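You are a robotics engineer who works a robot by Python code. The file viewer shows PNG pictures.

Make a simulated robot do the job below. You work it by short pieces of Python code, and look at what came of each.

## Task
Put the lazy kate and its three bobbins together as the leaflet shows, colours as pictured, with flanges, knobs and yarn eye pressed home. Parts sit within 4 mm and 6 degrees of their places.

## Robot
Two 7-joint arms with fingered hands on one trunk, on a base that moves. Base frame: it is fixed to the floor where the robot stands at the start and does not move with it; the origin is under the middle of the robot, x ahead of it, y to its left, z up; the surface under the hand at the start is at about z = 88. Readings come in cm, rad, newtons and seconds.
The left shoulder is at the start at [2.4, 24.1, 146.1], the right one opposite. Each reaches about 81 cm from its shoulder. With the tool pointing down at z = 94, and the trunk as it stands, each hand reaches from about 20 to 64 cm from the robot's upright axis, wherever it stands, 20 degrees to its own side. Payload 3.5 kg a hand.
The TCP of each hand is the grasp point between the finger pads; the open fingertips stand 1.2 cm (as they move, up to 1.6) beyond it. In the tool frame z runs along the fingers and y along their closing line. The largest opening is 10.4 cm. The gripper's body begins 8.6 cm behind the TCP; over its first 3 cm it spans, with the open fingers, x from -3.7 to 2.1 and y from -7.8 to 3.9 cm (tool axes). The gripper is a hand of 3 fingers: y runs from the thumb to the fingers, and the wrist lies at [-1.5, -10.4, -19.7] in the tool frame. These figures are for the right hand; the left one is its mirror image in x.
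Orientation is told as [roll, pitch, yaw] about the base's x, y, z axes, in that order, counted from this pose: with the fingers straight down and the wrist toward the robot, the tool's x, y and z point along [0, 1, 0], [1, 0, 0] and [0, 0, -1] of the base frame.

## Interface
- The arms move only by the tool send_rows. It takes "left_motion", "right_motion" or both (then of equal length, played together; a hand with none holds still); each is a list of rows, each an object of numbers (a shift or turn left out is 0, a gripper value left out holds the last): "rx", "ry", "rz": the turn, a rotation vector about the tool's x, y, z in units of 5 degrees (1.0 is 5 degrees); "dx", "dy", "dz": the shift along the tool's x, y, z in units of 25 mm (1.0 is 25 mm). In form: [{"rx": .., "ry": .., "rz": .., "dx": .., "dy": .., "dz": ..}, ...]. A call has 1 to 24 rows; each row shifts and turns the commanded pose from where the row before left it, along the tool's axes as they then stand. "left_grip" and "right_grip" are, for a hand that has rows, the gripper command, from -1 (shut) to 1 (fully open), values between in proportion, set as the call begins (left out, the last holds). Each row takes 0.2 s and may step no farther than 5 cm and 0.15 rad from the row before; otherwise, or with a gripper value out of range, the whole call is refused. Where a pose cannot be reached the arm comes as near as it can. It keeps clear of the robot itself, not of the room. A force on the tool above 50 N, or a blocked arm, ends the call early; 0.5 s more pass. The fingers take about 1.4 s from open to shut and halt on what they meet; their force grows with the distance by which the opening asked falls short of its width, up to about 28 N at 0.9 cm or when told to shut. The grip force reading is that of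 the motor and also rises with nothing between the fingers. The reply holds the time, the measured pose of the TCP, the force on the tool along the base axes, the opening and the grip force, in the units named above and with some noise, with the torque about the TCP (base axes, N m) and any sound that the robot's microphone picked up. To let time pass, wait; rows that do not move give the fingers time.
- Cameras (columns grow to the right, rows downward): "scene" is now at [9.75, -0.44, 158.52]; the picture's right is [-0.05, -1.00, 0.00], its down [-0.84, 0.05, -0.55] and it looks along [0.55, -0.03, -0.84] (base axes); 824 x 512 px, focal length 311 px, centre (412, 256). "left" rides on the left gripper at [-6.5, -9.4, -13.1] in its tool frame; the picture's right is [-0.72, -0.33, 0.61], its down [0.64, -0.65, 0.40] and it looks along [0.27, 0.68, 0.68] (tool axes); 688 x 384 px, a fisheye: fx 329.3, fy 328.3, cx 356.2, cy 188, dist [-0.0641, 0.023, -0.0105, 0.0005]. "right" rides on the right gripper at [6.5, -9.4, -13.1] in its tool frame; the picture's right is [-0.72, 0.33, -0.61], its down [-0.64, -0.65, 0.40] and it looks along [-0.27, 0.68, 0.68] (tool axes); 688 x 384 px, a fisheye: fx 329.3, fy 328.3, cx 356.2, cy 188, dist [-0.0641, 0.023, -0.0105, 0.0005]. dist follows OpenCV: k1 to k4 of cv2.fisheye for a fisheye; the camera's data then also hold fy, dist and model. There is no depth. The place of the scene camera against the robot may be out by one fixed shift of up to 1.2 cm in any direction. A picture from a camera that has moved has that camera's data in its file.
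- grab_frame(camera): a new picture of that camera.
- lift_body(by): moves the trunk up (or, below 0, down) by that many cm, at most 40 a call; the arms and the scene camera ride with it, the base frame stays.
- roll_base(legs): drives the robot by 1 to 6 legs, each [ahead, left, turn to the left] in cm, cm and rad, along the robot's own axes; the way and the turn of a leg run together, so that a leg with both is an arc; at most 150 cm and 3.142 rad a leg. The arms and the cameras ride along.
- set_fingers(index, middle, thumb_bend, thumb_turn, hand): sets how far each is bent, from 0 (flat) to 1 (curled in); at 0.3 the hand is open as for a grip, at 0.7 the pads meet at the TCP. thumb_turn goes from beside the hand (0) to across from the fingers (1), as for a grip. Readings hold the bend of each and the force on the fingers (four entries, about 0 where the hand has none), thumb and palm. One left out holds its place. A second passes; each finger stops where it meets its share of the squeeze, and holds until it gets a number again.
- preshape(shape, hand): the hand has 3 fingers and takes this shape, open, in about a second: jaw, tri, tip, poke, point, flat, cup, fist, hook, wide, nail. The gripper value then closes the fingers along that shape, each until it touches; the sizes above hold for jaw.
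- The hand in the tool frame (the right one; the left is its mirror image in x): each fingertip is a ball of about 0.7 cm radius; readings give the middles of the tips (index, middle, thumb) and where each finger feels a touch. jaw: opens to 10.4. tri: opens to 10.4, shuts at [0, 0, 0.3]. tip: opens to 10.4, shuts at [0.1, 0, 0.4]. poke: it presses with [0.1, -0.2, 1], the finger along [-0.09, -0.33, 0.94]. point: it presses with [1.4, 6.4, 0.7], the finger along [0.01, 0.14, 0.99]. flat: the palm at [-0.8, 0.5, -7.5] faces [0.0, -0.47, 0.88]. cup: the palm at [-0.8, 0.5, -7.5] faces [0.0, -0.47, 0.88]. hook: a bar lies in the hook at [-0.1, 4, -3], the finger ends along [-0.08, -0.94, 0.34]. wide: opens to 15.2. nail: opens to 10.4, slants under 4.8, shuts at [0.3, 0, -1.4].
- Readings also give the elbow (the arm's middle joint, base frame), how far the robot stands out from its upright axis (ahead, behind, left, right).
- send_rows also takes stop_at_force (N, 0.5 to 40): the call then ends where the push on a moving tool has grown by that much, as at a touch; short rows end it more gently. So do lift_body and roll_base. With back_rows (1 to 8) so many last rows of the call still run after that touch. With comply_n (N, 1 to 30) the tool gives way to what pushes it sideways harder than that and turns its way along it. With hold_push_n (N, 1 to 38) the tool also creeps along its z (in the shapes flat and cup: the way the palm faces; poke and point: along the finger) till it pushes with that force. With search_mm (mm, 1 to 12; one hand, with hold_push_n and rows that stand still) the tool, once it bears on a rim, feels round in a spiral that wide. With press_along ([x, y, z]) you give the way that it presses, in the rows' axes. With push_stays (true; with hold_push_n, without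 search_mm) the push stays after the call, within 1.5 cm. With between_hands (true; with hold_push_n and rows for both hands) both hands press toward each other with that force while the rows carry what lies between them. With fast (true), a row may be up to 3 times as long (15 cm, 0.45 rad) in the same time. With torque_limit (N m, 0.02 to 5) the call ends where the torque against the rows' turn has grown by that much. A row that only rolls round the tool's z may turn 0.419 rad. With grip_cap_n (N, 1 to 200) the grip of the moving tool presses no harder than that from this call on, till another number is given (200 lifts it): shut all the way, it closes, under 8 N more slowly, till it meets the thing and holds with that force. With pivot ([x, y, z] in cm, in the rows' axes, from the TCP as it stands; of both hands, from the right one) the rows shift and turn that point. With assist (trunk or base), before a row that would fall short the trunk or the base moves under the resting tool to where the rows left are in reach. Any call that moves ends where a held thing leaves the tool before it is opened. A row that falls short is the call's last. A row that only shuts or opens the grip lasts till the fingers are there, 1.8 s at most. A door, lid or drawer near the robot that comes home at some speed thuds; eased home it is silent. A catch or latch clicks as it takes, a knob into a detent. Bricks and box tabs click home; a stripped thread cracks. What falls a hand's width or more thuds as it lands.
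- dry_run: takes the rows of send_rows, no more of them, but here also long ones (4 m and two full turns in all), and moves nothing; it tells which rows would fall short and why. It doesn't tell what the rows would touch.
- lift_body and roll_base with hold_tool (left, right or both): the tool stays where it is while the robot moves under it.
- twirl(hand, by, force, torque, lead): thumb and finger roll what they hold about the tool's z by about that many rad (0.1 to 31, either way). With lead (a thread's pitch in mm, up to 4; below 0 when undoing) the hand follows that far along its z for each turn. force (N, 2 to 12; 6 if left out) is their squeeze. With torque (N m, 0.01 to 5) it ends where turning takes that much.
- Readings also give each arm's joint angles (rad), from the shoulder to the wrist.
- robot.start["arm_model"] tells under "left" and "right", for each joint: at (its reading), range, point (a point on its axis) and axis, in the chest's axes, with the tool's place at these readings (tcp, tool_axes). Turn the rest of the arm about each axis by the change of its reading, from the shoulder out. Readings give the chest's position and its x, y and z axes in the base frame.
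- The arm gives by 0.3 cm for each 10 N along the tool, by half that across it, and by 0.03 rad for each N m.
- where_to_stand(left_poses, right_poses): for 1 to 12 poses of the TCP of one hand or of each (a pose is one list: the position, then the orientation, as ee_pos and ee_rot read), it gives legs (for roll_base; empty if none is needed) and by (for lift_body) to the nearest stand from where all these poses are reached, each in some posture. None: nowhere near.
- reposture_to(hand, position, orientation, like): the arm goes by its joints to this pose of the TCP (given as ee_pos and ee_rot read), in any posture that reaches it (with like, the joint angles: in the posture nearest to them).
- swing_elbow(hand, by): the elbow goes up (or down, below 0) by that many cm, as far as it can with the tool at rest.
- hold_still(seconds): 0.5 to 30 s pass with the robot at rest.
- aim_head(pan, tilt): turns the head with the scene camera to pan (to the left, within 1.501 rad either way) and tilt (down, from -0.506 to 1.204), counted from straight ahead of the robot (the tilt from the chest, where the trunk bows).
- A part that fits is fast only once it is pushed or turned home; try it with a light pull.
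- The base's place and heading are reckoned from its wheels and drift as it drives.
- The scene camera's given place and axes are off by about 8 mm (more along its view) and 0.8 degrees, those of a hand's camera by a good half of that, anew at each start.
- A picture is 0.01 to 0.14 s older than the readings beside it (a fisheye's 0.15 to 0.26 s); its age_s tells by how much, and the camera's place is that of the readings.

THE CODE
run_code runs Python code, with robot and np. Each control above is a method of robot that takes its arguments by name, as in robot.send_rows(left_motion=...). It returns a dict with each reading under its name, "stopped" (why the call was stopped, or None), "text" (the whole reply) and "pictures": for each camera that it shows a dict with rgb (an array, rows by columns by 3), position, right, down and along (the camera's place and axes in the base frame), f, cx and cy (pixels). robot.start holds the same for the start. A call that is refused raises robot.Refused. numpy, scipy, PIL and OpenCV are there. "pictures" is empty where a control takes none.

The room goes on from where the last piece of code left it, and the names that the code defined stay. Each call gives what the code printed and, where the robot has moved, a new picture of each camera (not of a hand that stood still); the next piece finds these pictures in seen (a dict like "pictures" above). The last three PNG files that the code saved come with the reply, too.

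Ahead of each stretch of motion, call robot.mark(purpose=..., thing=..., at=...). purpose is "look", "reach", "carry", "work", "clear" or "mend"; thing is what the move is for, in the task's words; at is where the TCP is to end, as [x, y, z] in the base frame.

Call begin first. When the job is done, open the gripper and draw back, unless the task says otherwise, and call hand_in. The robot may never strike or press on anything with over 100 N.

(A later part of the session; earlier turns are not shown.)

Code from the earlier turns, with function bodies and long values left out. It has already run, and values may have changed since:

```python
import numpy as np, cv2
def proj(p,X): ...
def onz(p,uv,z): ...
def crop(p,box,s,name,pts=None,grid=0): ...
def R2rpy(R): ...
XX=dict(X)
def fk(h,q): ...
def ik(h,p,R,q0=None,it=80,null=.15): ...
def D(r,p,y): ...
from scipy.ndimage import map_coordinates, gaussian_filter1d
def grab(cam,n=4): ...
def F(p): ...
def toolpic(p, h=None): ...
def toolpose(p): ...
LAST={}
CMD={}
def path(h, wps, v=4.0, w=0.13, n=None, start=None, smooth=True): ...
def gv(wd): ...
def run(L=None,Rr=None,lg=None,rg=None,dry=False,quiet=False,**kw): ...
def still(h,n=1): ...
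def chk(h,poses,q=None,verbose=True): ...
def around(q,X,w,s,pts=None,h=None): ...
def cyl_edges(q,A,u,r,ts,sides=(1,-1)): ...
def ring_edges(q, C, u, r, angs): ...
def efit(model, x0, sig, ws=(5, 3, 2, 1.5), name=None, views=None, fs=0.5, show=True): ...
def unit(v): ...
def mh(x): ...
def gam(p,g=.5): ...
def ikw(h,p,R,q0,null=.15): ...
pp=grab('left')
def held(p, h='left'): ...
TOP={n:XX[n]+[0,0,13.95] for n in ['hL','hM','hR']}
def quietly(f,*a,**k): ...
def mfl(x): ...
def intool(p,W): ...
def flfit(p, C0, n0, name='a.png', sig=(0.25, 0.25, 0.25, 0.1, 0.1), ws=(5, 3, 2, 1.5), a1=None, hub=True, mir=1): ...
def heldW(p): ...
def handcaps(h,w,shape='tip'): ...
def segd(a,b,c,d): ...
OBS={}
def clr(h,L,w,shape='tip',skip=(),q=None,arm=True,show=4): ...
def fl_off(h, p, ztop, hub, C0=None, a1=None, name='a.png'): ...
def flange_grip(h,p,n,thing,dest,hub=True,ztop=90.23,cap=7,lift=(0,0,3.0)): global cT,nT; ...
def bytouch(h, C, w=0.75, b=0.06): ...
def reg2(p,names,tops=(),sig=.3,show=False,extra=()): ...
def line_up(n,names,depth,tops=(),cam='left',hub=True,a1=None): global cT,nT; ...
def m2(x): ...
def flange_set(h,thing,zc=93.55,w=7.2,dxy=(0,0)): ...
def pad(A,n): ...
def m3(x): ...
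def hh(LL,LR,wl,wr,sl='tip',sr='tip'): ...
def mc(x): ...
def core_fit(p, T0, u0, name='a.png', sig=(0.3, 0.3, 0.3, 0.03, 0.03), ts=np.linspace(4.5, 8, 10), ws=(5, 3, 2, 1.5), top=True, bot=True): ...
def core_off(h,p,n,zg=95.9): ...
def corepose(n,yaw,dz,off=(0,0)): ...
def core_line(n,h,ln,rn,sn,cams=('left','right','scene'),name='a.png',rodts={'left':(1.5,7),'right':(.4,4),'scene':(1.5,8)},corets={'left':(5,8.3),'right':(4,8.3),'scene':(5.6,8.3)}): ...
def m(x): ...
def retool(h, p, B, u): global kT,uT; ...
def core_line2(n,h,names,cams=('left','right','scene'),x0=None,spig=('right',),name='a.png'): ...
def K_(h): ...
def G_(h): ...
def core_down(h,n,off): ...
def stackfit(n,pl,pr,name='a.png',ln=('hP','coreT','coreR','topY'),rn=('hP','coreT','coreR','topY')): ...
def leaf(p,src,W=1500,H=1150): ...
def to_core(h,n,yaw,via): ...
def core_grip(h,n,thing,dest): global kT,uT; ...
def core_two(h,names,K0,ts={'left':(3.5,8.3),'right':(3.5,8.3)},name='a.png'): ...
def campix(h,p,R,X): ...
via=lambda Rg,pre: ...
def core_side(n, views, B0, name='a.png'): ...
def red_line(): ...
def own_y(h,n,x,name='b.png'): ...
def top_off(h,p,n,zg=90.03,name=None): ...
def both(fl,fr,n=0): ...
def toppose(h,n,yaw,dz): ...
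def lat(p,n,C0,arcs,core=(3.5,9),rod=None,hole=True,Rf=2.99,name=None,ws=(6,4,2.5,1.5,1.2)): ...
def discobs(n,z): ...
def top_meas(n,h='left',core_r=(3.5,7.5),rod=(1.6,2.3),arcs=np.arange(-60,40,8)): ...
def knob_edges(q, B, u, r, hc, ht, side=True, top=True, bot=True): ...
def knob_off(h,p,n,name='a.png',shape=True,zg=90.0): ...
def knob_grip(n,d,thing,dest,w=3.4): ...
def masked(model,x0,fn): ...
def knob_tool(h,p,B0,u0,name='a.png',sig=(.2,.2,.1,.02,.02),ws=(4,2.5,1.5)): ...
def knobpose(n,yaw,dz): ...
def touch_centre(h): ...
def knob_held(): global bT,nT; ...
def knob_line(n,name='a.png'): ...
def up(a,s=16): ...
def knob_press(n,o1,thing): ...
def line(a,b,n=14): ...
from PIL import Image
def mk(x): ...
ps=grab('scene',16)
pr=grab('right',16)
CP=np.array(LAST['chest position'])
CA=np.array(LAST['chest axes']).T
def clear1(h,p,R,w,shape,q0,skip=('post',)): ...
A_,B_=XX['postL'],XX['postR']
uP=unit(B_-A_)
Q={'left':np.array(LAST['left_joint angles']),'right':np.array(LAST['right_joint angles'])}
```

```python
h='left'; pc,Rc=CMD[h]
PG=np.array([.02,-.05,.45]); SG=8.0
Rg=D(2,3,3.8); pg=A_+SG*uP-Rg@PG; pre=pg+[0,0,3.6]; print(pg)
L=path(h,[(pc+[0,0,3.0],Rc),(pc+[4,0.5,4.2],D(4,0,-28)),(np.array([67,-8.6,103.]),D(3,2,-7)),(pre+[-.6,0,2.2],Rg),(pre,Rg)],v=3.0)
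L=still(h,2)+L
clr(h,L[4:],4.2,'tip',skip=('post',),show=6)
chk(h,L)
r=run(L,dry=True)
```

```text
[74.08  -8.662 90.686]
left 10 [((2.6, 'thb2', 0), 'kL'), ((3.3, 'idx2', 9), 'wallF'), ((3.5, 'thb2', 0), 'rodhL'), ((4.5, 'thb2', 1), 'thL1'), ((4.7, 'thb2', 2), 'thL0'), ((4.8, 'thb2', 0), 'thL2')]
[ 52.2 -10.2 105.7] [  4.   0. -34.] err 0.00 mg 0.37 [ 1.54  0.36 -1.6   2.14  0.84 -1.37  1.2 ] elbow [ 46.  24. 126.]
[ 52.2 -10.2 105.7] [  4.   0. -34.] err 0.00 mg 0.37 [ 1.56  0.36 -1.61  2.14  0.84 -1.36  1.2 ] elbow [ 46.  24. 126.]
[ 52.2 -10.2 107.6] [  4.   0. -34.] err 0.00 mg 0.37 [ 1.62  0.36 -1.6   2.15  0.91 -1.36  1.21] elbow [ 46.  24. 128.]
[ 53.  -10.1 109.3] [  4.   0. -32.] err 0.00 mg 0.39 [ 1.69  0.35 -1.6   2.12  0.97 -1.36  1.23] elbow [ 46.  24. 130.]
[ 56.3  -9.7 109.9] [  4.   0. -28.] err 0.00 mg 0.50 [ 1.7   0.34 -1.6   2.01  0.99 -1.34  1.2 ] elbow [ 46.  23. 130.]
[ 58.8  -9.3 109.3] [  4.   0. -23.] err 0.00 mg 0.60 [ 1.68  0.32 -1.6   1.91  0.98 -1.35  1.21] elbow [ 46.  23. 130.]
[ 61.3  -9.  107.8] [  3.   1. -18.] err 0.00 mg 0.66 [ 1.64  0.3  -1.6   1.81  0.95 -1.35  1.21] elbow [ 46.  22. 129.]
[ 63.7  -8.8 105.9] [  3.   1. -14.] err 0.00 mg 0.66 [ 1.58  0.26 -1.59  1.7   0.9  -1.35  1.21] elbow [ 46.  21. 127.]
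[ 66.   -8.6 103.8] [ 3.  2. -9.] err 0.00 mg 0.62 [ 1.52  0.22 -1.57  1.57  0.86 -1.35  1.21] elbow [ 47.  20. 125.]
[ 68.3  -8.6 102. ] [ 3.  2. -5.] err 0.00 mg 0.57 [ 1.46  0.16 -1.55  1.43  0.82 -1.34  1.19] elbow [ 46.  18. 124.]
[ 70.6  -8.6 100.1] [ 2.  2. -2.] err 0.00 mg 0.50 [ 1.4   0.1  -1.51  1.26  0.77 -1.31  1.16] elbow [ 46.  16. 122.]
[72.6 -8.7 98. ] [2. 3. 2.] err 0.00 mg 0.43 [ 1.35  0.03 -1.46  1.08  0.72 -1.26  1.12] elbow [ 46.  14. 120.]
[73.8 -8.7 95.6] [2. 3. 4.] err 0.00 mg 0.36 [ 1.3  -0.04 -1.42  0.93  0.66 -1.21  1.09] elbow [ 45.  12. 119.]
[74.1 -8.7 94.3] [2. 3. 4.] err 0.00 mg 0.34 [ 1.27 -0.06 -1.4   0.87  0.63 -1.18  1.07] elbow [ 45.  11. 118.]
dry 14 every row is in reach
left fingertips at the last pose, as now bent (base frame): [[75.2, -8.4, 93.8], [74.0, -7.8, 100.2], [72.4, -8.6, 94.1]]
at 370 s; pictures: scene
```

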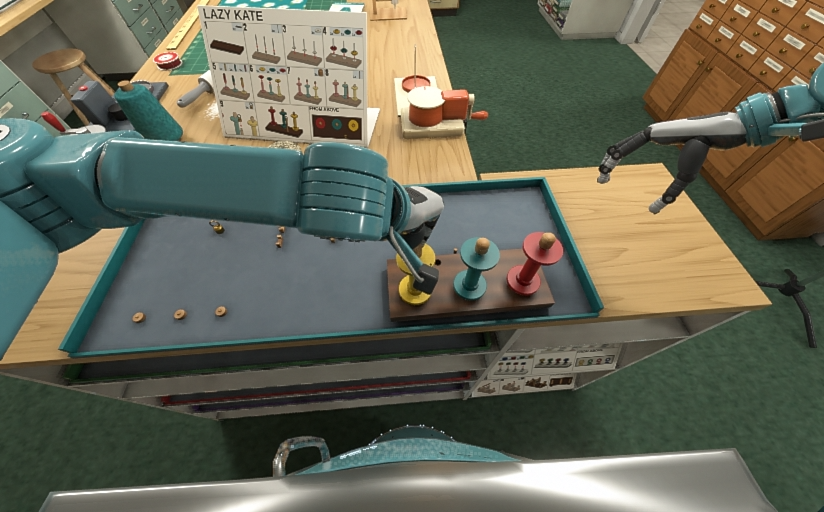

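```python
robot.mark(purpose='clear',thing='third knob',at=list(L[3][0]))
r=run(L[:4],lg=gv(4.2),quiet=True); print(r['stopped'],r.get('left_touch'),r['left_gripper_width'])
if not r['stopped']:
    robot.mark(purpose='reach',thing='wooden post',at=list(pg))
    r=run(L[4:]+[L[-1]]*3,quiet=True); print(r['stopped'],r['left_ee_pos'],r['left_elbow'],r['left_joint angles'],r['left_wrist_force'])
    pl=grab('left',12); P_post1=pl
    Image.fromarray(np.clip(pl['rgb'],0,255).astype('uint8')).resize((1376,768),Image.BICUBIC).save('a.png')
```

```text
None None 4.18
None [73.95, -8.32, 94.22] [45.63, 11.61, 120.14] [1.34, -0.047, -1.56, 0.885, 0.763, -1.134, 1.136] [-0.2, 0.2, -0.1]
at 375 s; pictures: scene, left, a.png
```

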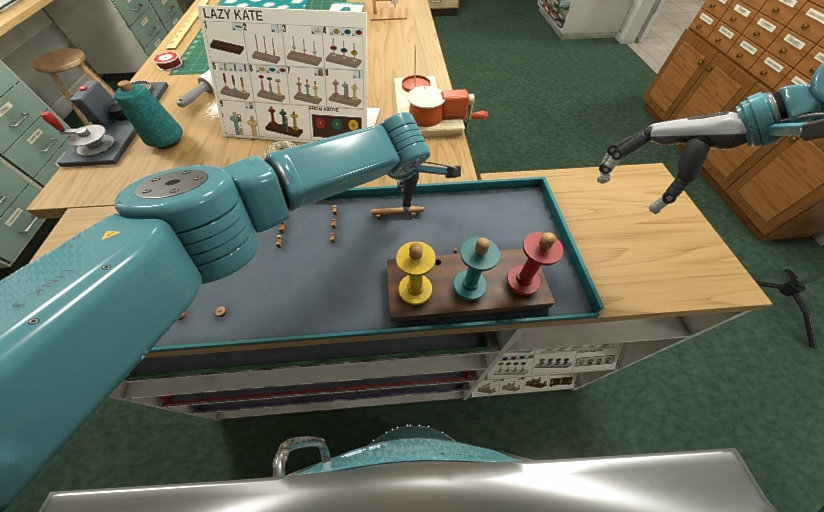

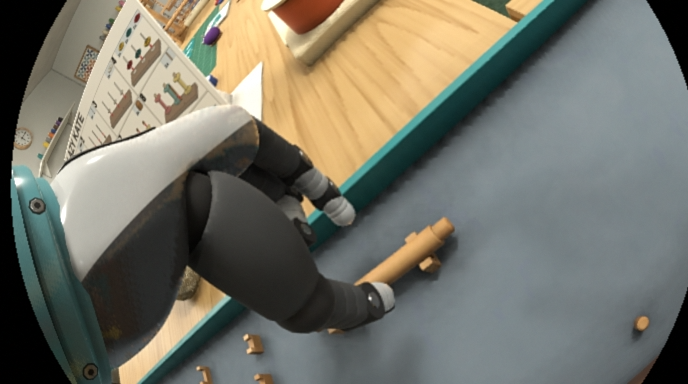

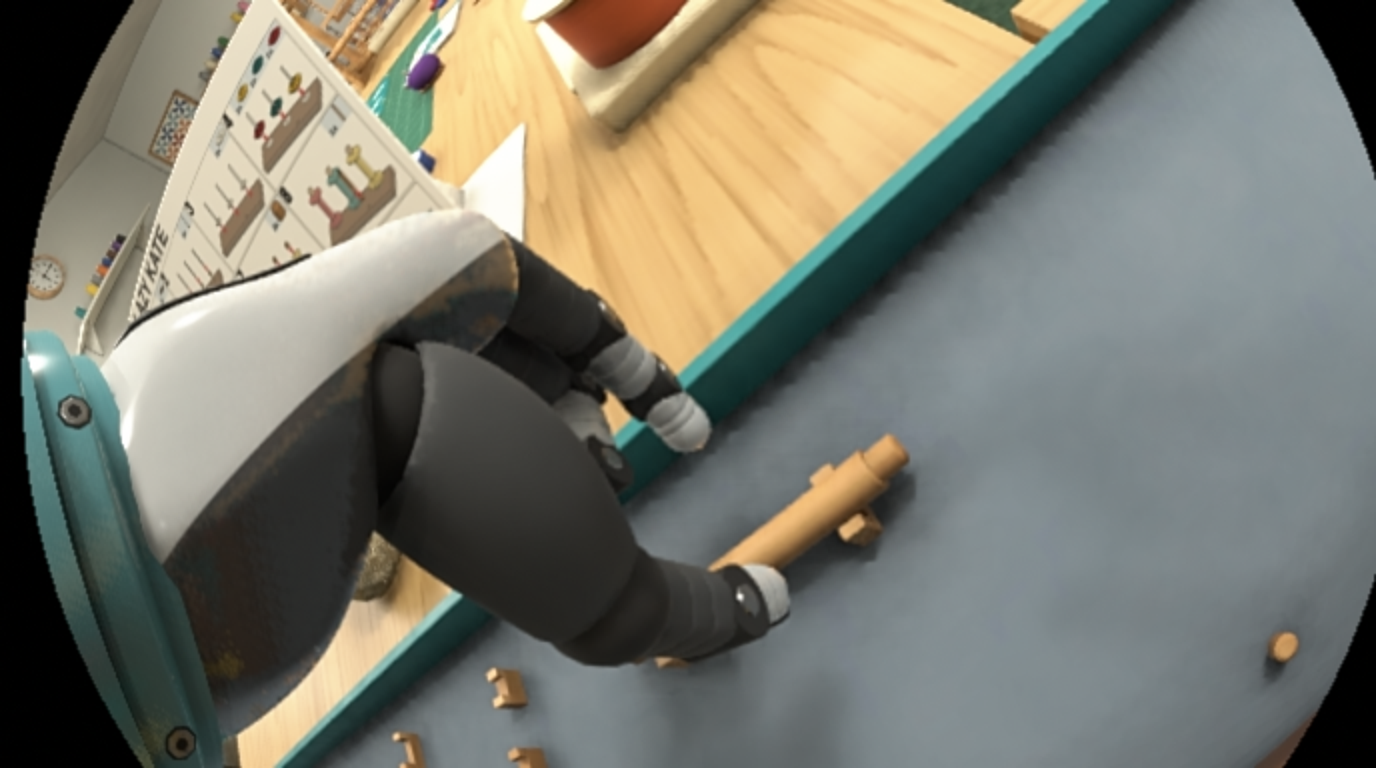

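```python
ql=F(pl); pr=grab('right',16); qr=F(pr); ps=grab('scene',16); qs=F(ps)
P_postR,P_postS=pr,ps
ims=[]
pts_=np.array([A_+s*uP for s in range(0,13)])
ims.append(around(qs,A_+6*uP,35,11,pts=pts_,h=16))
ims.append(around(qr,A_+6*uP,28,11,pts=pts_))
ims.append(around(ql,A_+9*uP,55,7,pts=pts_))
for i,im in enumerate(ims): im.save('abc'[i]+'.png')
```

```text
Traceback (most recent call last):
  File "code216", line 5, in <module>
    ims.append(around(qs,A_+6*uP,35,11,pts=pts_,h=16))
               ~~~~~~^^^^^^^^^^^^^^^^^^^^^^^^^^^^^^^^
  File "code18", line 12, in around
    return crop(q,(u-w,v-h,u+w,v+h),s,None,pts)
ValueError: cannot reshape array of size 39 into shape (2)
at 375 s; pictures: none, as the robot has not moved
```

```python
ims=[around(qs,A_+6*uP,35,11,pts=proj(qs,pts_),h=16),around(qr,A_+6*uP,28,11,pts=proj(qr,pts_)),around(ql,A_+9*uP,55,7,pts=proj(ql,pts_))]
for i,im in enumerate(ims): im.save('abc'[i]+'.png')
```

```text
at 375 s; pictures: a.png, b.png, c.png
```

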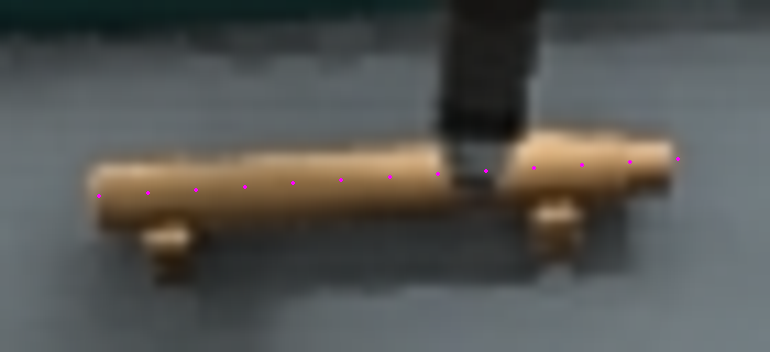

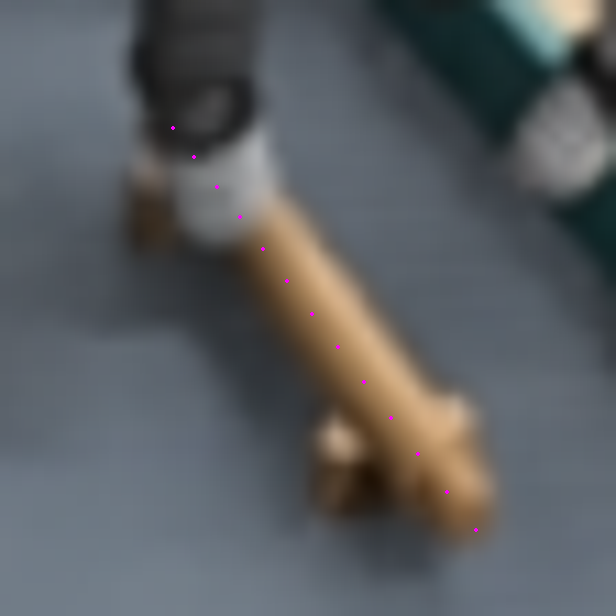

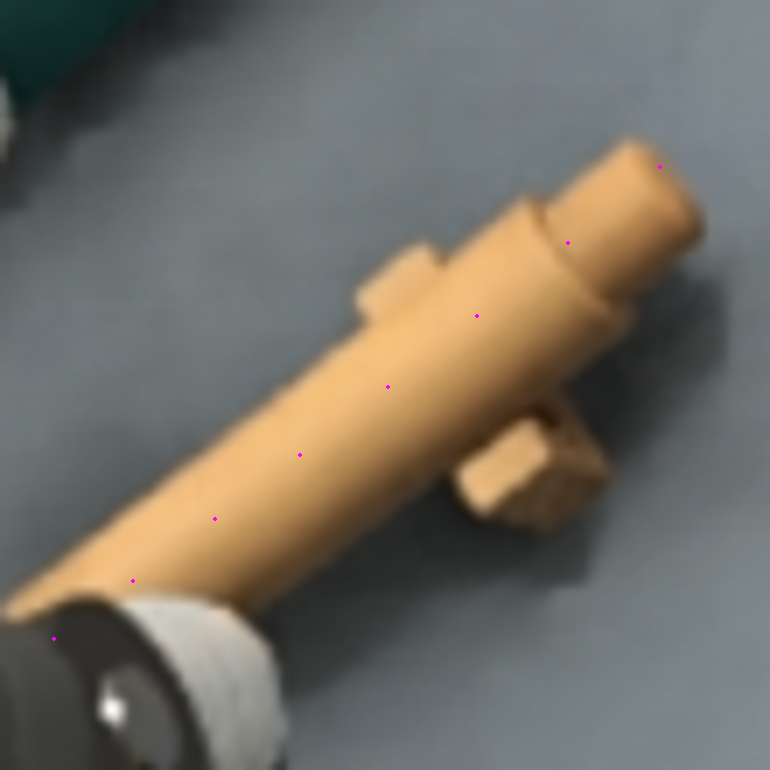

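```python
nP=np.array([-uP[1],uP[0],0])
def mp(x):
    u=unit(uP+x[2]*nP); C=A_+8*uP+x[0]*nP+[0,0,x[1]]; O=C-8*u
    ts=np.r_[np.linspace(6.0,8.2,7),10.3,10.6]
    return [(ql,*cyl_edges(ql,O,u,x[3],ts)),(ql,*cyl_edges(ql,O,u,x[4],np.linspace(11.2,11.7,3))),(qr,*cyl_edges(qr,O+x[5]*nP,u,x[3],np.linspace(4,8,8)))]
x=efit(mp,np.array([0,0,0,.68,.5,0]),[.3,.15,.02,.05,.05,.12],ws=(5,3,2,1.5),name='a.png')
pt,Rt=toolpose(pl); print(pt,R2rpy(Rt)*57.3,CMD['left'][0]); xpost=x
```

```text
fit [-0.043  0.017 -0.008  0.545  0.41   0.293] sd [0.075 0.148 0.004 0.011 0.015 0.059] med px 0.19 n 42
[73.943 -8.49  94.178] [2.219 3.056 3.758] [74.08  -8.662 94.286]
at 375 s; pictures: a.png
```

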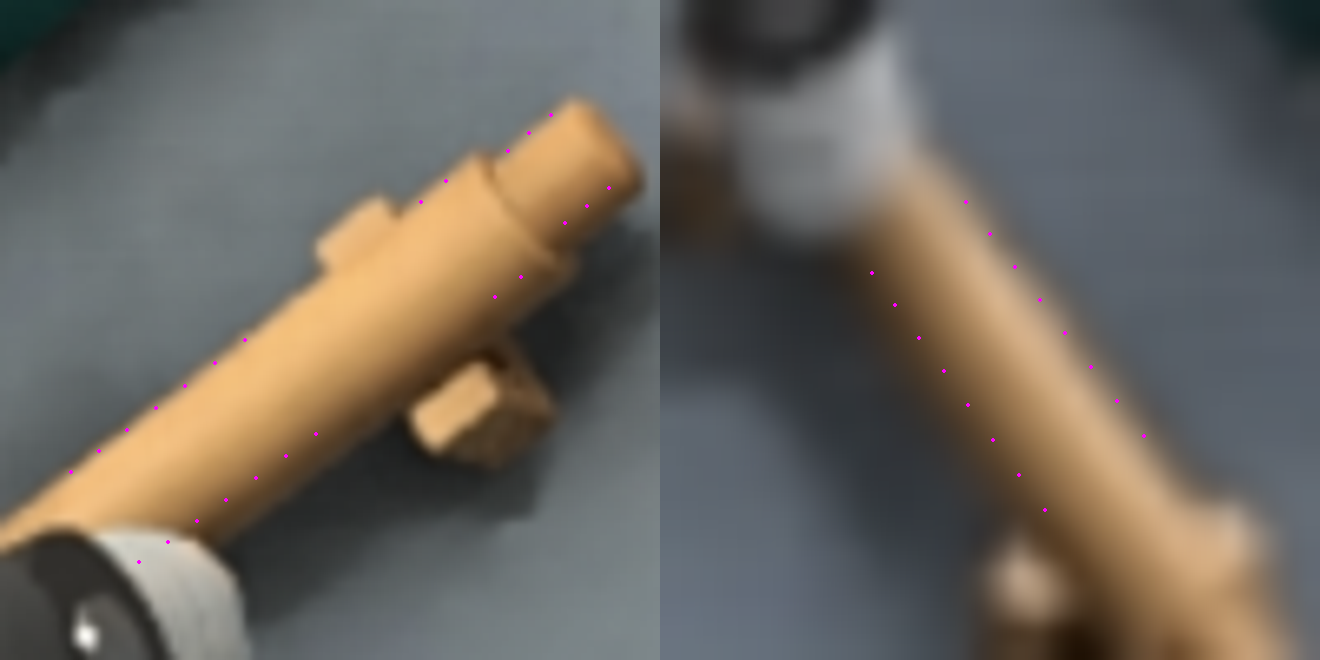

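```python
def chroma(q):
    I=q['rgb'].astype(float); c=(I[...,0]-I[...,2])/(I.sum(2)+30); o=dict(q); o['rgb']=np.repeat(np.clip(70+520*c,0,255)[...,None],3,2); return o
def mixpic(q,k=.6):
    o=dict(q); I=q['rgb'].astype(float); c=I[...,0]-I[...,2]; o['rgb']=np.repeat(np.clip(60+40*np.sign(c+8)*np.abs(c+8)**.35,0,255)[...,None],3,2); return o
ql0,qr0=ql,qr; ql,qr=chroma(ql0),chroma(qr0)
x=efit(mp,np.array([0,0,0,.68,.5,0]),[.3,.15,.02,.05,.05,.12],ws=(4,3,2,1.5),name='a.png'); xpost=x
ql,qr=ql0,qr0
pp=np.vstack([proj(q,P_) for q,P_,T_ in mp(x)[:2]]); around(gam(ql,.6),A_+9*uP,55,8,pts=pp).save('b.png')
```

```text
fit [-0.043  0.017 -0.008  0.545  0.41   0.287] sd [0.075 0.148 0.004 0.011 0.015 0.059] med px 0.17 n 42
Traceback (most recent call last):
  File "code219", line 6, in <module>
    x=efit(mp,np.array([0,0,0,.68,.5,0]),[.3,.15,.02,.05,.05,.12],ws=(4,3,2,1.5),name='a.png'); xpost=x
TypeError: Cannot handle this data type: (1, 1, 3), <f8
at 375 s; pictures: none, as the robot has not moved
```

```python
ql,qr=ql0,qr0
print(ql.keys(), ql['rgb'].dtype)
def prof(q,O,u,ts,ds):
    v=unit(O+np.mean(ts)*u-q['position']); n=unit(np.cross(u,v))
    I=q['rgb'].astype(float); out=[]
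    for d_ in ds:
        uv=proj(q,O+np.outer(ts,u)+d_*n); out.append([map_coordinates(I[...,c],[uv[:,1],uv[:,0]],order=1).mean() for c in range(3)])
    return np.array(out),n
ds=np.arange(-1.0,1.01,.05)
o,n=prof(ql,A_,uP,np.linspace(6.8,8.2,10),ds); print(n)
for d_,c in zip(ds,o): print('%.2f'%d_,np.round(c),'%.3f'%((c[0]-c[2])/c.sum()))
```

```text
dict_keys(['position', 'right', 'down', 'along', 'f', 'cx', 'cy', 'fy', 'dist', 'model', 'age_s', 'rgb', 'cam', 'sd', '_c']) uint8
[0.891 0.059 0.45 ]
-1.00 [41. 41. 39.] 0.015
-0.95 [46. 43. 39.] 0.057
-0.90 [57. 50. 42.] 0.106
-0.85 [69. 56. 43.] 0.152
-0.80 [77. 60. 42.] 0.197
-0.75 [83. 62. 40.] 0.233
-0.70 [90. 66. 40.] 0.253
-0.65 [100.  73.  45.] 0.256
-0.60 [113.  83.  51.] 0.254
-0.55 [127.  93.  57.] 0.251
-0.50 [140. 103.  63.] 0.249
-0.45 [153. 113.  70.] 0.247
-0.40 [164. 123.  76.] 0.244
-0.35 [174. 132.  81.] 0.242
-0.30 [183. 139.  85.] 0.240
-0.25 [191. 146.  89.] 0.238
-0.20 [199. 153.  94.] 0.234
-0.15 [207. 161. 100.] 0.229
-0.10 [215. 167. 106.] 0.224
-0.05 [222. 173. 111.] 0.219
0.00 [228. 178. 116.] 0.215
0.05 [233. 183. 121.] 0.210
0.10 [238. 187. 124.] 0.206
0.15 [240. 190. 127.] 0.204
0.20 [242. 191. 127.] 0.205
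0.25 [242. 191. 126.] 0.208
0.30 [242. 190. 124.] 0.211
0.35 [241. 189. 124.] 0.211
0.40 [237. 186. 125.] 0.204
0.45 [221. 177. 124.] 0.185
0.50 [188. 154. 116.] 0.158
0.55 [145. 126. 103.] 0.114
0.60 [113. 106.  96.] 0.053
0.65 [ 99. 101.  99.] 0.000
0.70 [ 97. 103. 105.] -0.024
0.75 [ 98. 105. 108.] -0.030
0.80 [100. 107. 109.] -0.030
0.85 [101. 108. 111.] -0.030
0.90 [102. 110. 112.] -0.029
0.95 [103. 111. 113.] -0.029
1.00 [105. 112. 114.] -0.029
at 375 s; pictures: none, as the robot has not moved
```

```python
def chroma(q):
    I=q['rgb'].astype(float); c=(I[...,0]-I[...,2])/(I.sum(2)+30); o={k:v for k,v in q.items() if k!='_c'}; o['rgb']=np.repeat(np.clip(70+700*c,0,255)[...,None],3,2).astype('uint8'); return o
cl_,cr_,cs_=chroma(ql),chroma(qr),chroma(qs)
def mp(x):
    u=unit(uP+x[2]*nP); C=A_+8*uP+x[0]*nP+[0,0,x[1]]; O=C-8*u; E=O+x[5]*u
    ts=np.r_[np.linspace(6.3,8.2,7),10.4,10.6]
    dr=x[6]*unit(np.cross(u,O-qr['position'])); ds_=x[7]*unit(np.cross(u,O-qs['position']))+x[8]*u
    return [(cl_,*cyl_edges(cl_,O,u,x[3],ts)),(cl_,*cyl_edges(cl_,O,u,x[4],np.linspace(11.3,11.7,3))),(cl_,*ring_edges(cl_,E,u,x[4]-.04,np.linspace(-60,60,7))),
            (cr_,*cyl_edges(cr_,O+dr,u,x[3],np.linspace(4,8,8))),(cr_,*ring_edges(cr_,E+dr,u,x[4]-.04,np.linspace(-80,80,7)+ANG)),
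            (cs_,*cyl_edges(cs_,O+ds_,u,x[3],np.r_[.5,np.linspace(2.4,6,6)])),(cs_,*ring_edges(cs_,E+ds_,u,x[4]-.04,np.linspace(-50,50,4))),(cs_,*ring_edges(cs_,O+x[9]*u+ds_,u,x[3]-.04,np.linspace(-50,50,4)+ANG2))]
ANG=0; ANG2=0
x0=np.array([-.15,0,0,.7,.5,12,0,0,0,0])
for q,P_,T_ in mp(x0): print(q['cam'],np.round(P_.mean(0),2))
```

```text
left [73.84 -8.61 90.26]
left [ 74.08 -12.13  90.25]
left [ 73.96 -12.64  90.56]
right [73.72 -6.65 90.25]
right [ 73.96 -12.64  90.48]
scene [73.56 -4.32 90.25]
scene [ 73.87 -12.65  90.51]
scene [72.97 -0.68 90.63]
at 375 s; pictures: none, as the robot has not moved
```

```python
def mp(x):
    u=unit(uP+x[2]*nP); C=A_+8*uP+x[0]*nP+[0,0,x[1]]; O=C-8*u; E=O+x[5]*u
    ts=np.r_[np.linspace(6.3,8.2,7),10.4,10.6]
    dr=x[6]*unit(np.cross(u,O-qr['position']))+x[10]*u; ds_=x[7]*unit(np.cross(u,O-qs['position']))+x[8]*u
    return [(cl_,*cyl_edges(cl_,O,u,x[3],ts)),(cl_,*cyl_edges(cl_,O,u,x[4],np.linspace(11.3,11.7,3))),(cl_,*ring_edges(cl_,E,u,x[4]-.04,np.linspace(-50,50,7)+180)),
            (cr_,*cyl_edges(cr_,O+dr,u,x[3],np.linspace(4,8,8))),(cr_,*ring_edges(cr_,E+dr,u,x[4],np.linspace(-80,80,7)+180)),
            (cs_,*cyl_edges(cs_,O+ds_,u,x[3],np.r_[.5,np.linspace(2.4,6,6)])),(cs_,*ring_edges(cs_,E+ds_,u,x[4]-.04,np.linspace(-40,40,4))),(cs_,*ring_edges(cs_,O+x[9]*u+ds_,u,x[3]-.04,np.linspace(-40,40,4)))]
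x0=np.array([-.15,0,0,.7,.5,12,0,0,0,0,0])
x=efit(mp,x0,[.3,.3,.02,.05,.05,.3,.12,.2,.2,.3,.1],ws=(3,2,1.5,1.2),name='a.png'); xpost=x
```

```text
fit [-0.332  0.3   -0.003  0.74   0.528 12.03   0.243  0.014 -0.089  0.092 -0.06 ] sd [0.093 0.189 0.005 0.012 0.017 0.036 0.042 0.072 0.09  0.117 0.152] med px 0.17 n 83
at 375 s; pictures: a.png
```

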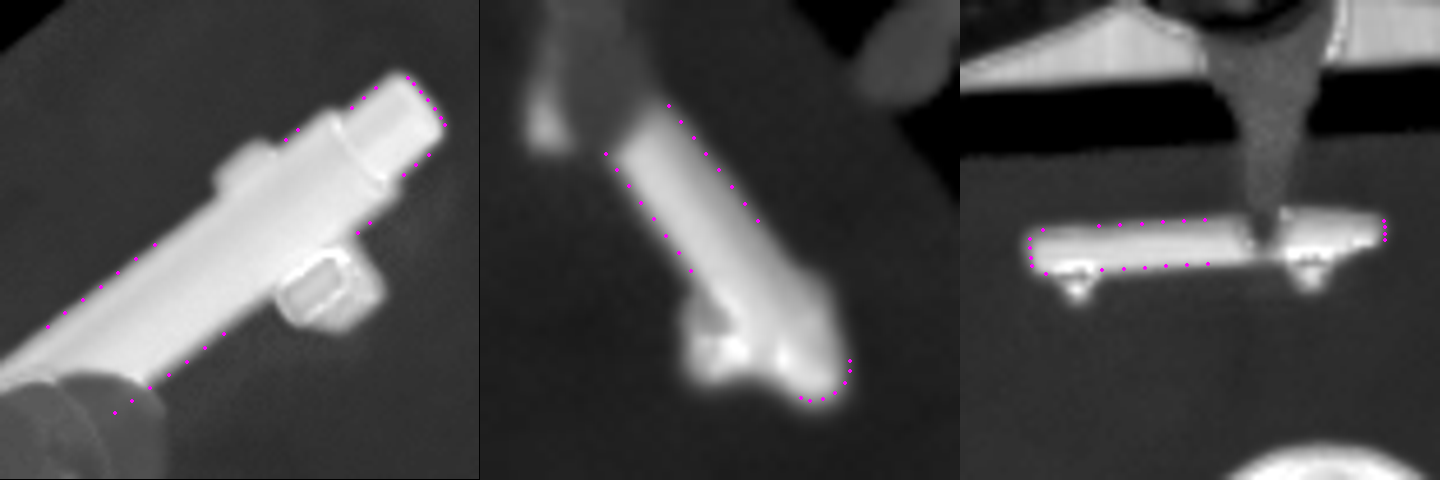

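```python
crop(gam(ql,.55),(398,225,448,278),18,'a.png',grid=5)
```

```text
at 375 s; pictures: a.png
```

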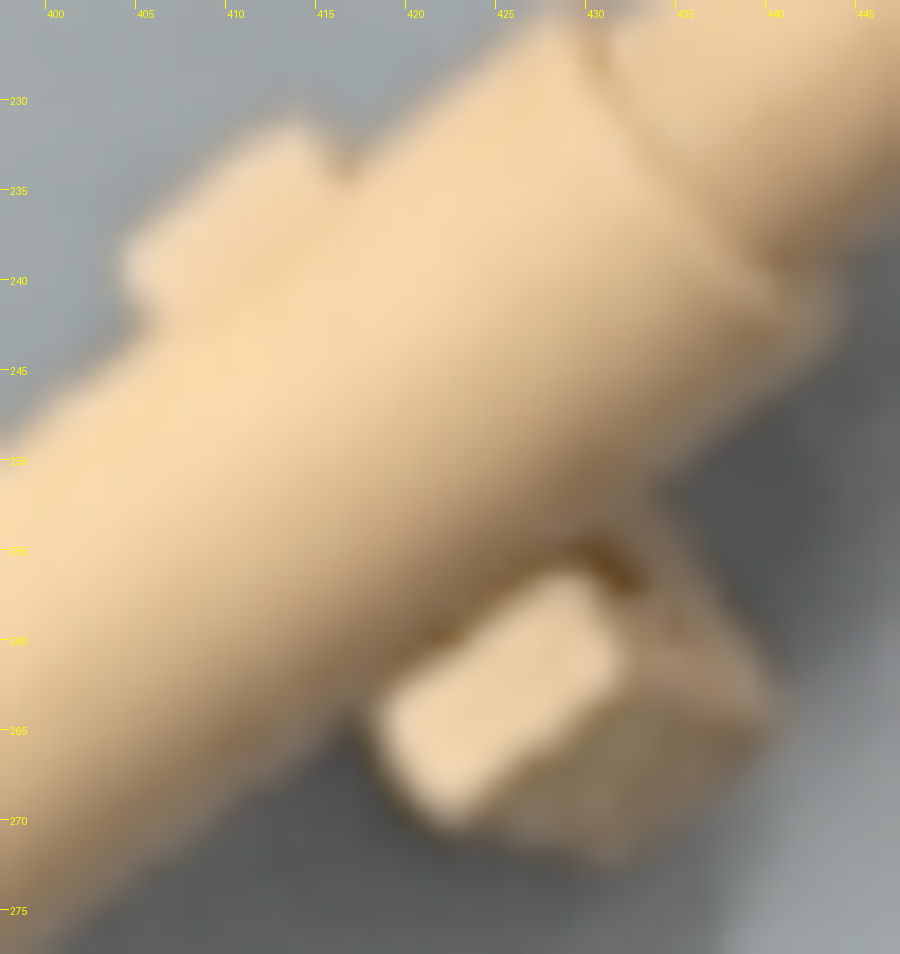

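```python
U=lambda X,Y: np.array([398+X/18-.5,225+Y/18-.5])
b1,b2=onz(ql,U(795,725),88.67),onz(ql,U(622,878),88.67)
def vert(b,uv):
    zs=np.linspace(88.67,91,234); e=[np.linalg.norm(proj(ql,np.r_[b[:2],z])-uv) for z in zs]; return zs[np.argmin(e)],min(e)
h1,h2=vert(b1,U(632,675)),vert(b2,U(455,840)); print(b1,b2,h1,h2)
hz=(h1[0]+h2[0])/2
for z in (hz-.15,hz,hz+.15):
    f1,f2=onz(ql,U(293,105),z),onz(ql,U(112,255),z); n1,n2=onz(ql,U(632,675),z),onz(ql,U(455,840),z)
    mid=((f1+f2+n1+n2)/4-A_); print(round(z,2),'mid n',mid@nP,'s',(f1-A_)@uP,(f2-A_)@uP,'width',((f1+f2-n1-n2)/2)@nP,'post z',90.24+(-.17-mid@nP*.893)/.45)
```

```text
[ 72.782 -10.598  88.67 ] [72.66 -9.8  88.67] (np.float64(89.98), np.float64(0.4930894016312674)) (np.float64(89.94), np.float64(0.5781918770461509))
89.81 mid n -0.08166457521447289 s 9.815514824838115 8.977430543087033 width 2.5213953257392134 post z 90.02428103481449
89.96 mid n -0.1546432160989281 s 9.85944346842416 9.028665365336245 width 2.4994145236511134 post z 90.16910309328075
90.11 mid n -0.22762185698338325 s 9.903372112010205 9.079900187585459 width 2.4774337215629987 post z 90.31392515174701
at 375 s; pictures: none, as the robot has not moved
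```

```python
SG=7.6; CPo=A_+SG*uP-.16*nP+[0,0,-.05]
pt,Rt=toolpose(pl); d=CPo-(pt+Rt@PG); print(d)
pc,Rc=CMD['left']; tg=pc+d*[.7,1,1]
L=path('left',[(tg+[0,0,1.8],Rc),(tg,Rc)],v=1.1); L+=[L[-1]]*3
r=run(L,lg=gv(3.0),quiet=True); print(r['stopped'],r.get('left_touch'),r['left_ee_pos'],r['left_gripper_width'],r['left_fingertips'])
pl=grab('left',12); P_post2=pl; ql=F(pl); cl_=chroma(ql); pt,Rt=toolpose(pl)
def mp1(x):
    u=unit(uP+x[1]*nP); O=CPo+x[0]*nP-SG*u; E=O+x[3]*u
    return [(cl_,*cyl_edges(cl_,O,u,x[2],np.r_[np.linspace(7,8.3,4),10.4,10.6])),(cl_,*cyl_edges(cl_,O,u,x[2]-.2,np.linspace(11.3,11.7,3))),(cl_,*ring_edges(cl_,E,u,.48,np.linspace(-50,50,7)+180))]
x=efit(mp1,np.array([0,0,.73,12]),[.3,.005,.03,.3],ws=(4,2.5,1.5),name='a.png')
C=CPo+x[0]*nP; print('post in tool',Rt.T@(C-pt),'offset',C-(pt+Rt@PG))
crop(gam(pl,.7),(290,160,460,320),5,'b.png')
```

```text
[-0.049  0.215 -3.542]
None None [73.93, -8.28, 90.79] 2.98 [[-0.02, 2.11, 0.34], [0.83, -0.43, -4.77], [-0.02, -2.29, 0.31]]
fit [ 0.128 -0.006  0.718 11.966] sd [0.014 0.005 0.008 0.011] med px 0.13 n 29
post in tool [0.065 0.013 0.628] offset [ 0.05   0.055 -0.179]
at 376 s; pictures: scene, left, a.png, b.png
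```

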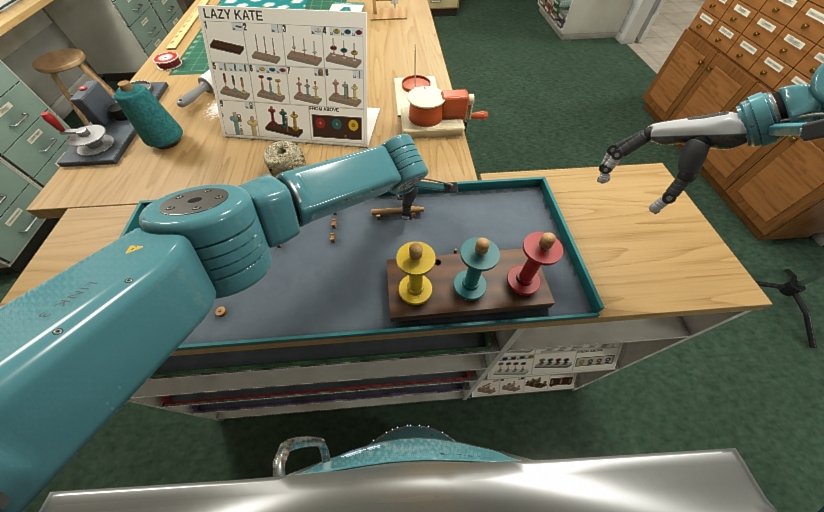

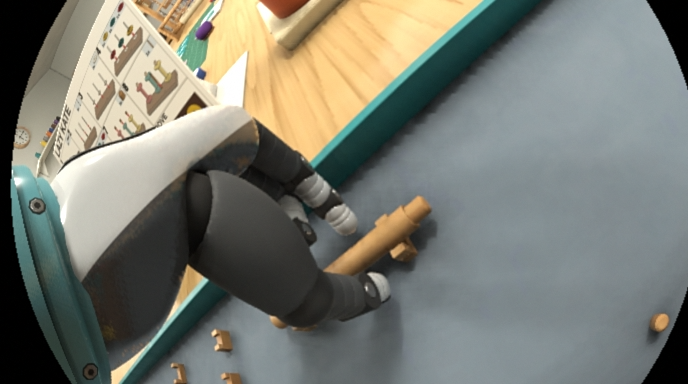

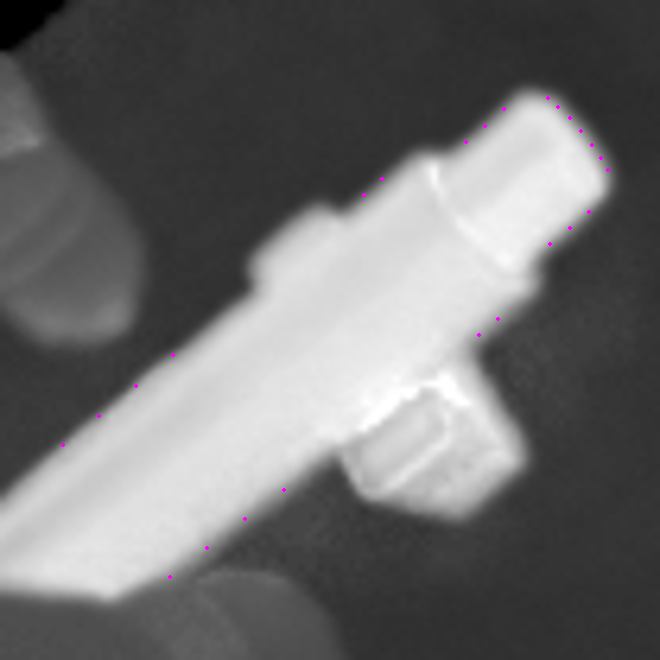

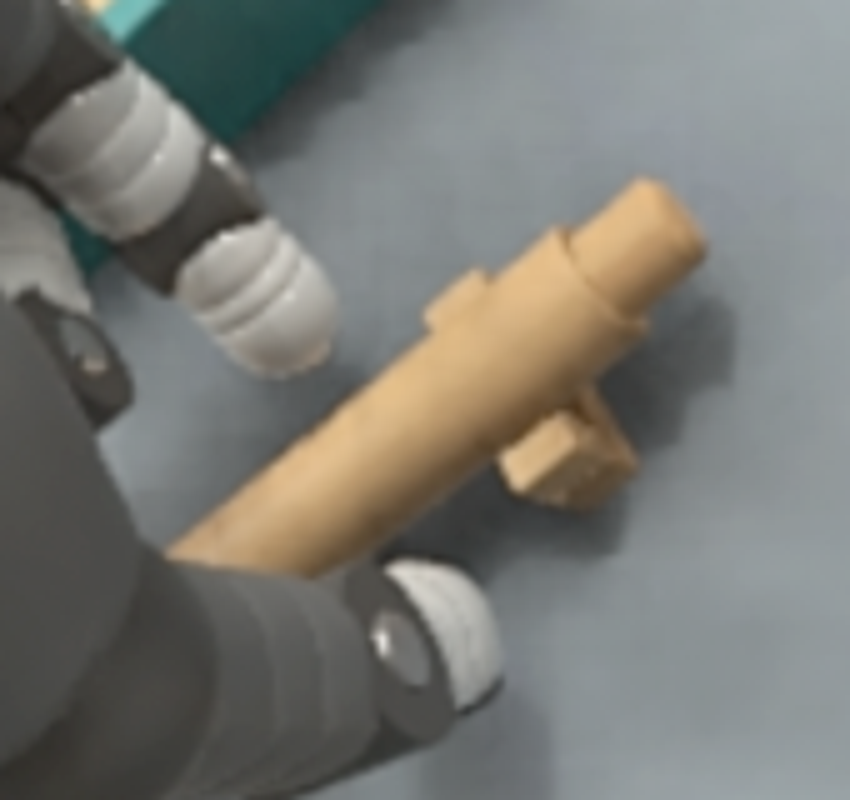

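```python
tg=CMD['left'][0]+[.04,.0,-.24]; Rc=CMD['left'][1]
r=run([(tg,Rc)],quiet=True); print(r['left_ee_pos'])
r=run(still('left',2),lg=-1,grip_cap_n=6.5); print(r['left_fingertips'])
T_=[t for t in (r.get('left_touch') or []) if t]
if len(T_)>=2 and r['left_finger forces'][4]>3 and abs(np.mean([t[2] for t in T_])-.33)<.2:
    robot.mark(purpose='carry',thing='wooden post',at=[58.76,-14.6,101.0])
    L=path('left',[(tg+[0,0,1.6],Rc)],v=.8); r=run(L+[L[-1]]*2,grip_cap_n=8,quiet=True); print(r['left_fingertips'],r.get('left_touch'),r['left_finger forces'],r['left_gripper_width'])
pl=grab('left',12); crop(gam(pl,.7),(250,160,460,345),4,'b.png'); around(F(grab('scene',10)),A_+6*uP,35,11,h=16).save('a.png')
```

```text
[74.12, -8.21, 90.49]
t 378.7 stopped None
 left pos [74.11, -8.22, 90.49] rpy [2.1 3.  3.8] F [-0.8, -1.1, 0.3] T [-0.01, 0.02, 0.01] w 0.83 gf 6.4 ff [5.5, 0.0, 0.0, 0.1, 6.1, 0.0]
 left_mean force: [-0.07, 0.12, -0.07]
 left_touch: [[-0.12, 0.56, 0.44], None, [-0.05, -0.94, 0.34]]
 right_mean force: [0.09, 0.05, -0.03]
 left joints allow a turn about the tool's z of: [0.698, -0.349]
[[-0.01, 0.98, 0.41], [0.88, -0.38, -5.33], [-0.08, -1.48, 0.34]]
[[-0.01, 0.98, 0.41], [0.77, -0.25, -5.94], [-0.08, -1.48, 0.34]] [[-0.16, 0.64, 0.45], None, [-0.04, -0.81, 0.3]] [6.9, 0.0, 0.0, 0.0, 6.9, 0.1] 0.91
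at 380 s; pictures: scene, left, b.png, a.png
```

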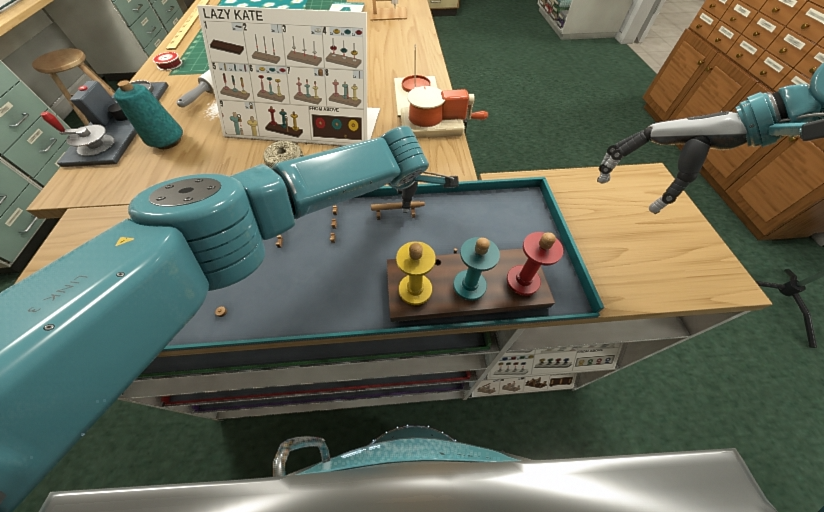

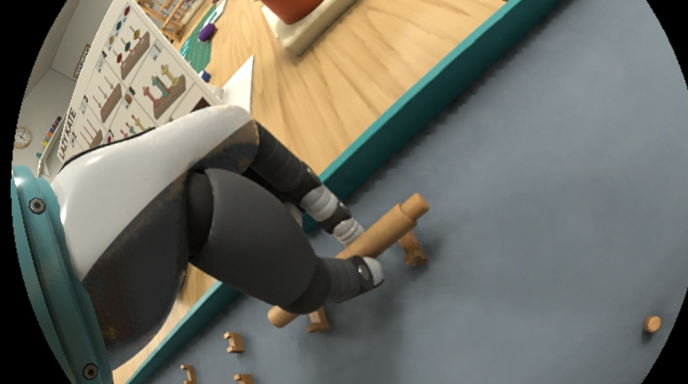

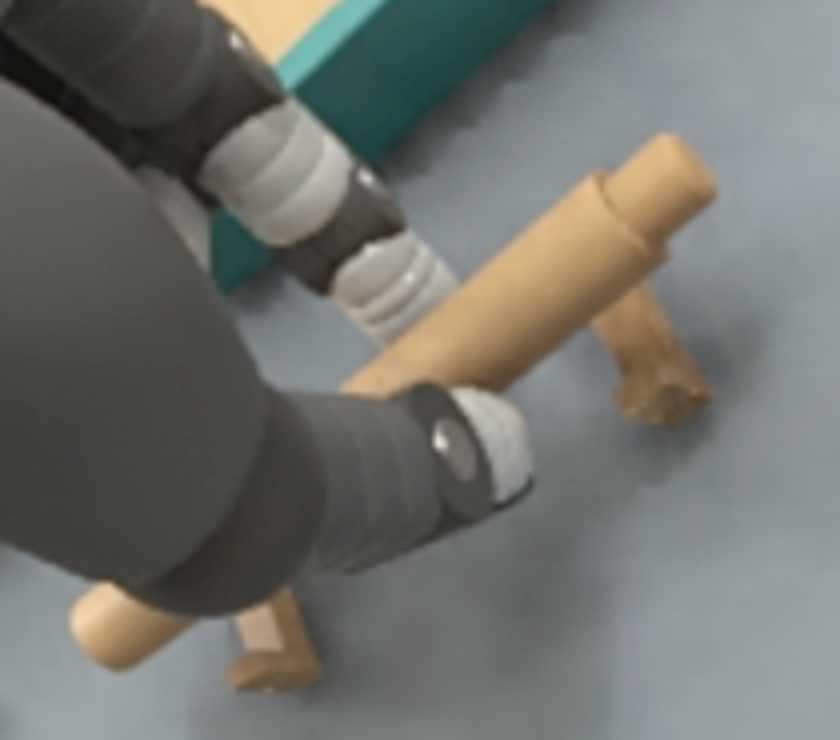

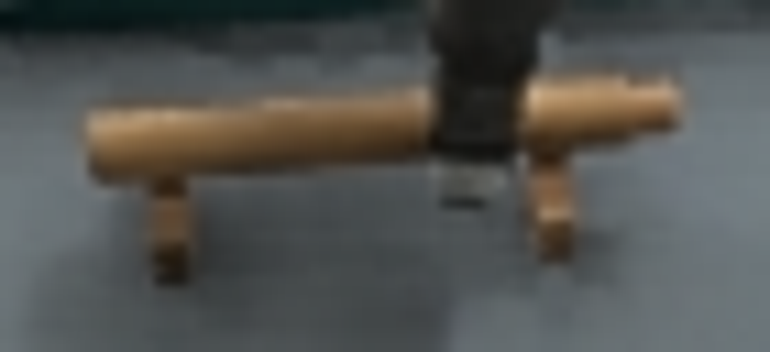

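```python
Qg=CMD['left'][1]; uT0=Qg.T@unit(uP-.005*nP)
def post_tool(p,u0,C0=np.array([0,-.15,.37]),name='a.png',sig=(.06,.12,.03,.03,.4,.15,.02)):
    ct=chroma(toolpic(p))
    def geo(x):
        u=unit(u0+np.array([0,x[2],x[3]])); C=np.array([0,x[0],x[1]]); E=C+x[4]*u; return u,C,E,E-x[5]*u
    def m(x):
        u,C,E,O=geo(x)
        return [(ct,*cyl_edges(ct,E,u,x[6],-np.linspace(1.4,3.6,8))),(ct,*cyl_edges(ct,E,u,x[6]-.2,-np.linspace(.3,.7,3))),(ct,*ring_edges(ct,E,u,.48,np.linspace(-50,50,7)+180)),
                (ct,*ring_edges(ct,O+.04*u,u,x[6]-.03,np.linspace(-60,75,9))),(ct,*cyl_edges(ct,O,u,x[6],np.linspace(.3,1.8,6),sides=SD))]
    x=efit(m,np.r_[C0[1:],0,0,4.4,12,.715],sig,ws=(4,2.5,1.5),name=name)
    u,C,E,O=geo(x); print('u',u,'foot',O,'top',E); return u,O,E
SD=(1,)
uT,fT,eT=post_tool(pl,uT0); print(uT0)
```

```text
fit [ 0.007  0.366 -0.005 -0.021  4.324 11.985  0.7  ] sd [0.079 0.11  0.011 0.016 0.025 0.131 0.009] med px 0.15 n 51
u [-0.998 -0.01  -0.056] foot [7.648 0.081 0.796] top [-4.317 -0.034  0.124]
[-0.999 -0.005 -0.035]
at 380 s; pictures: a.png
```

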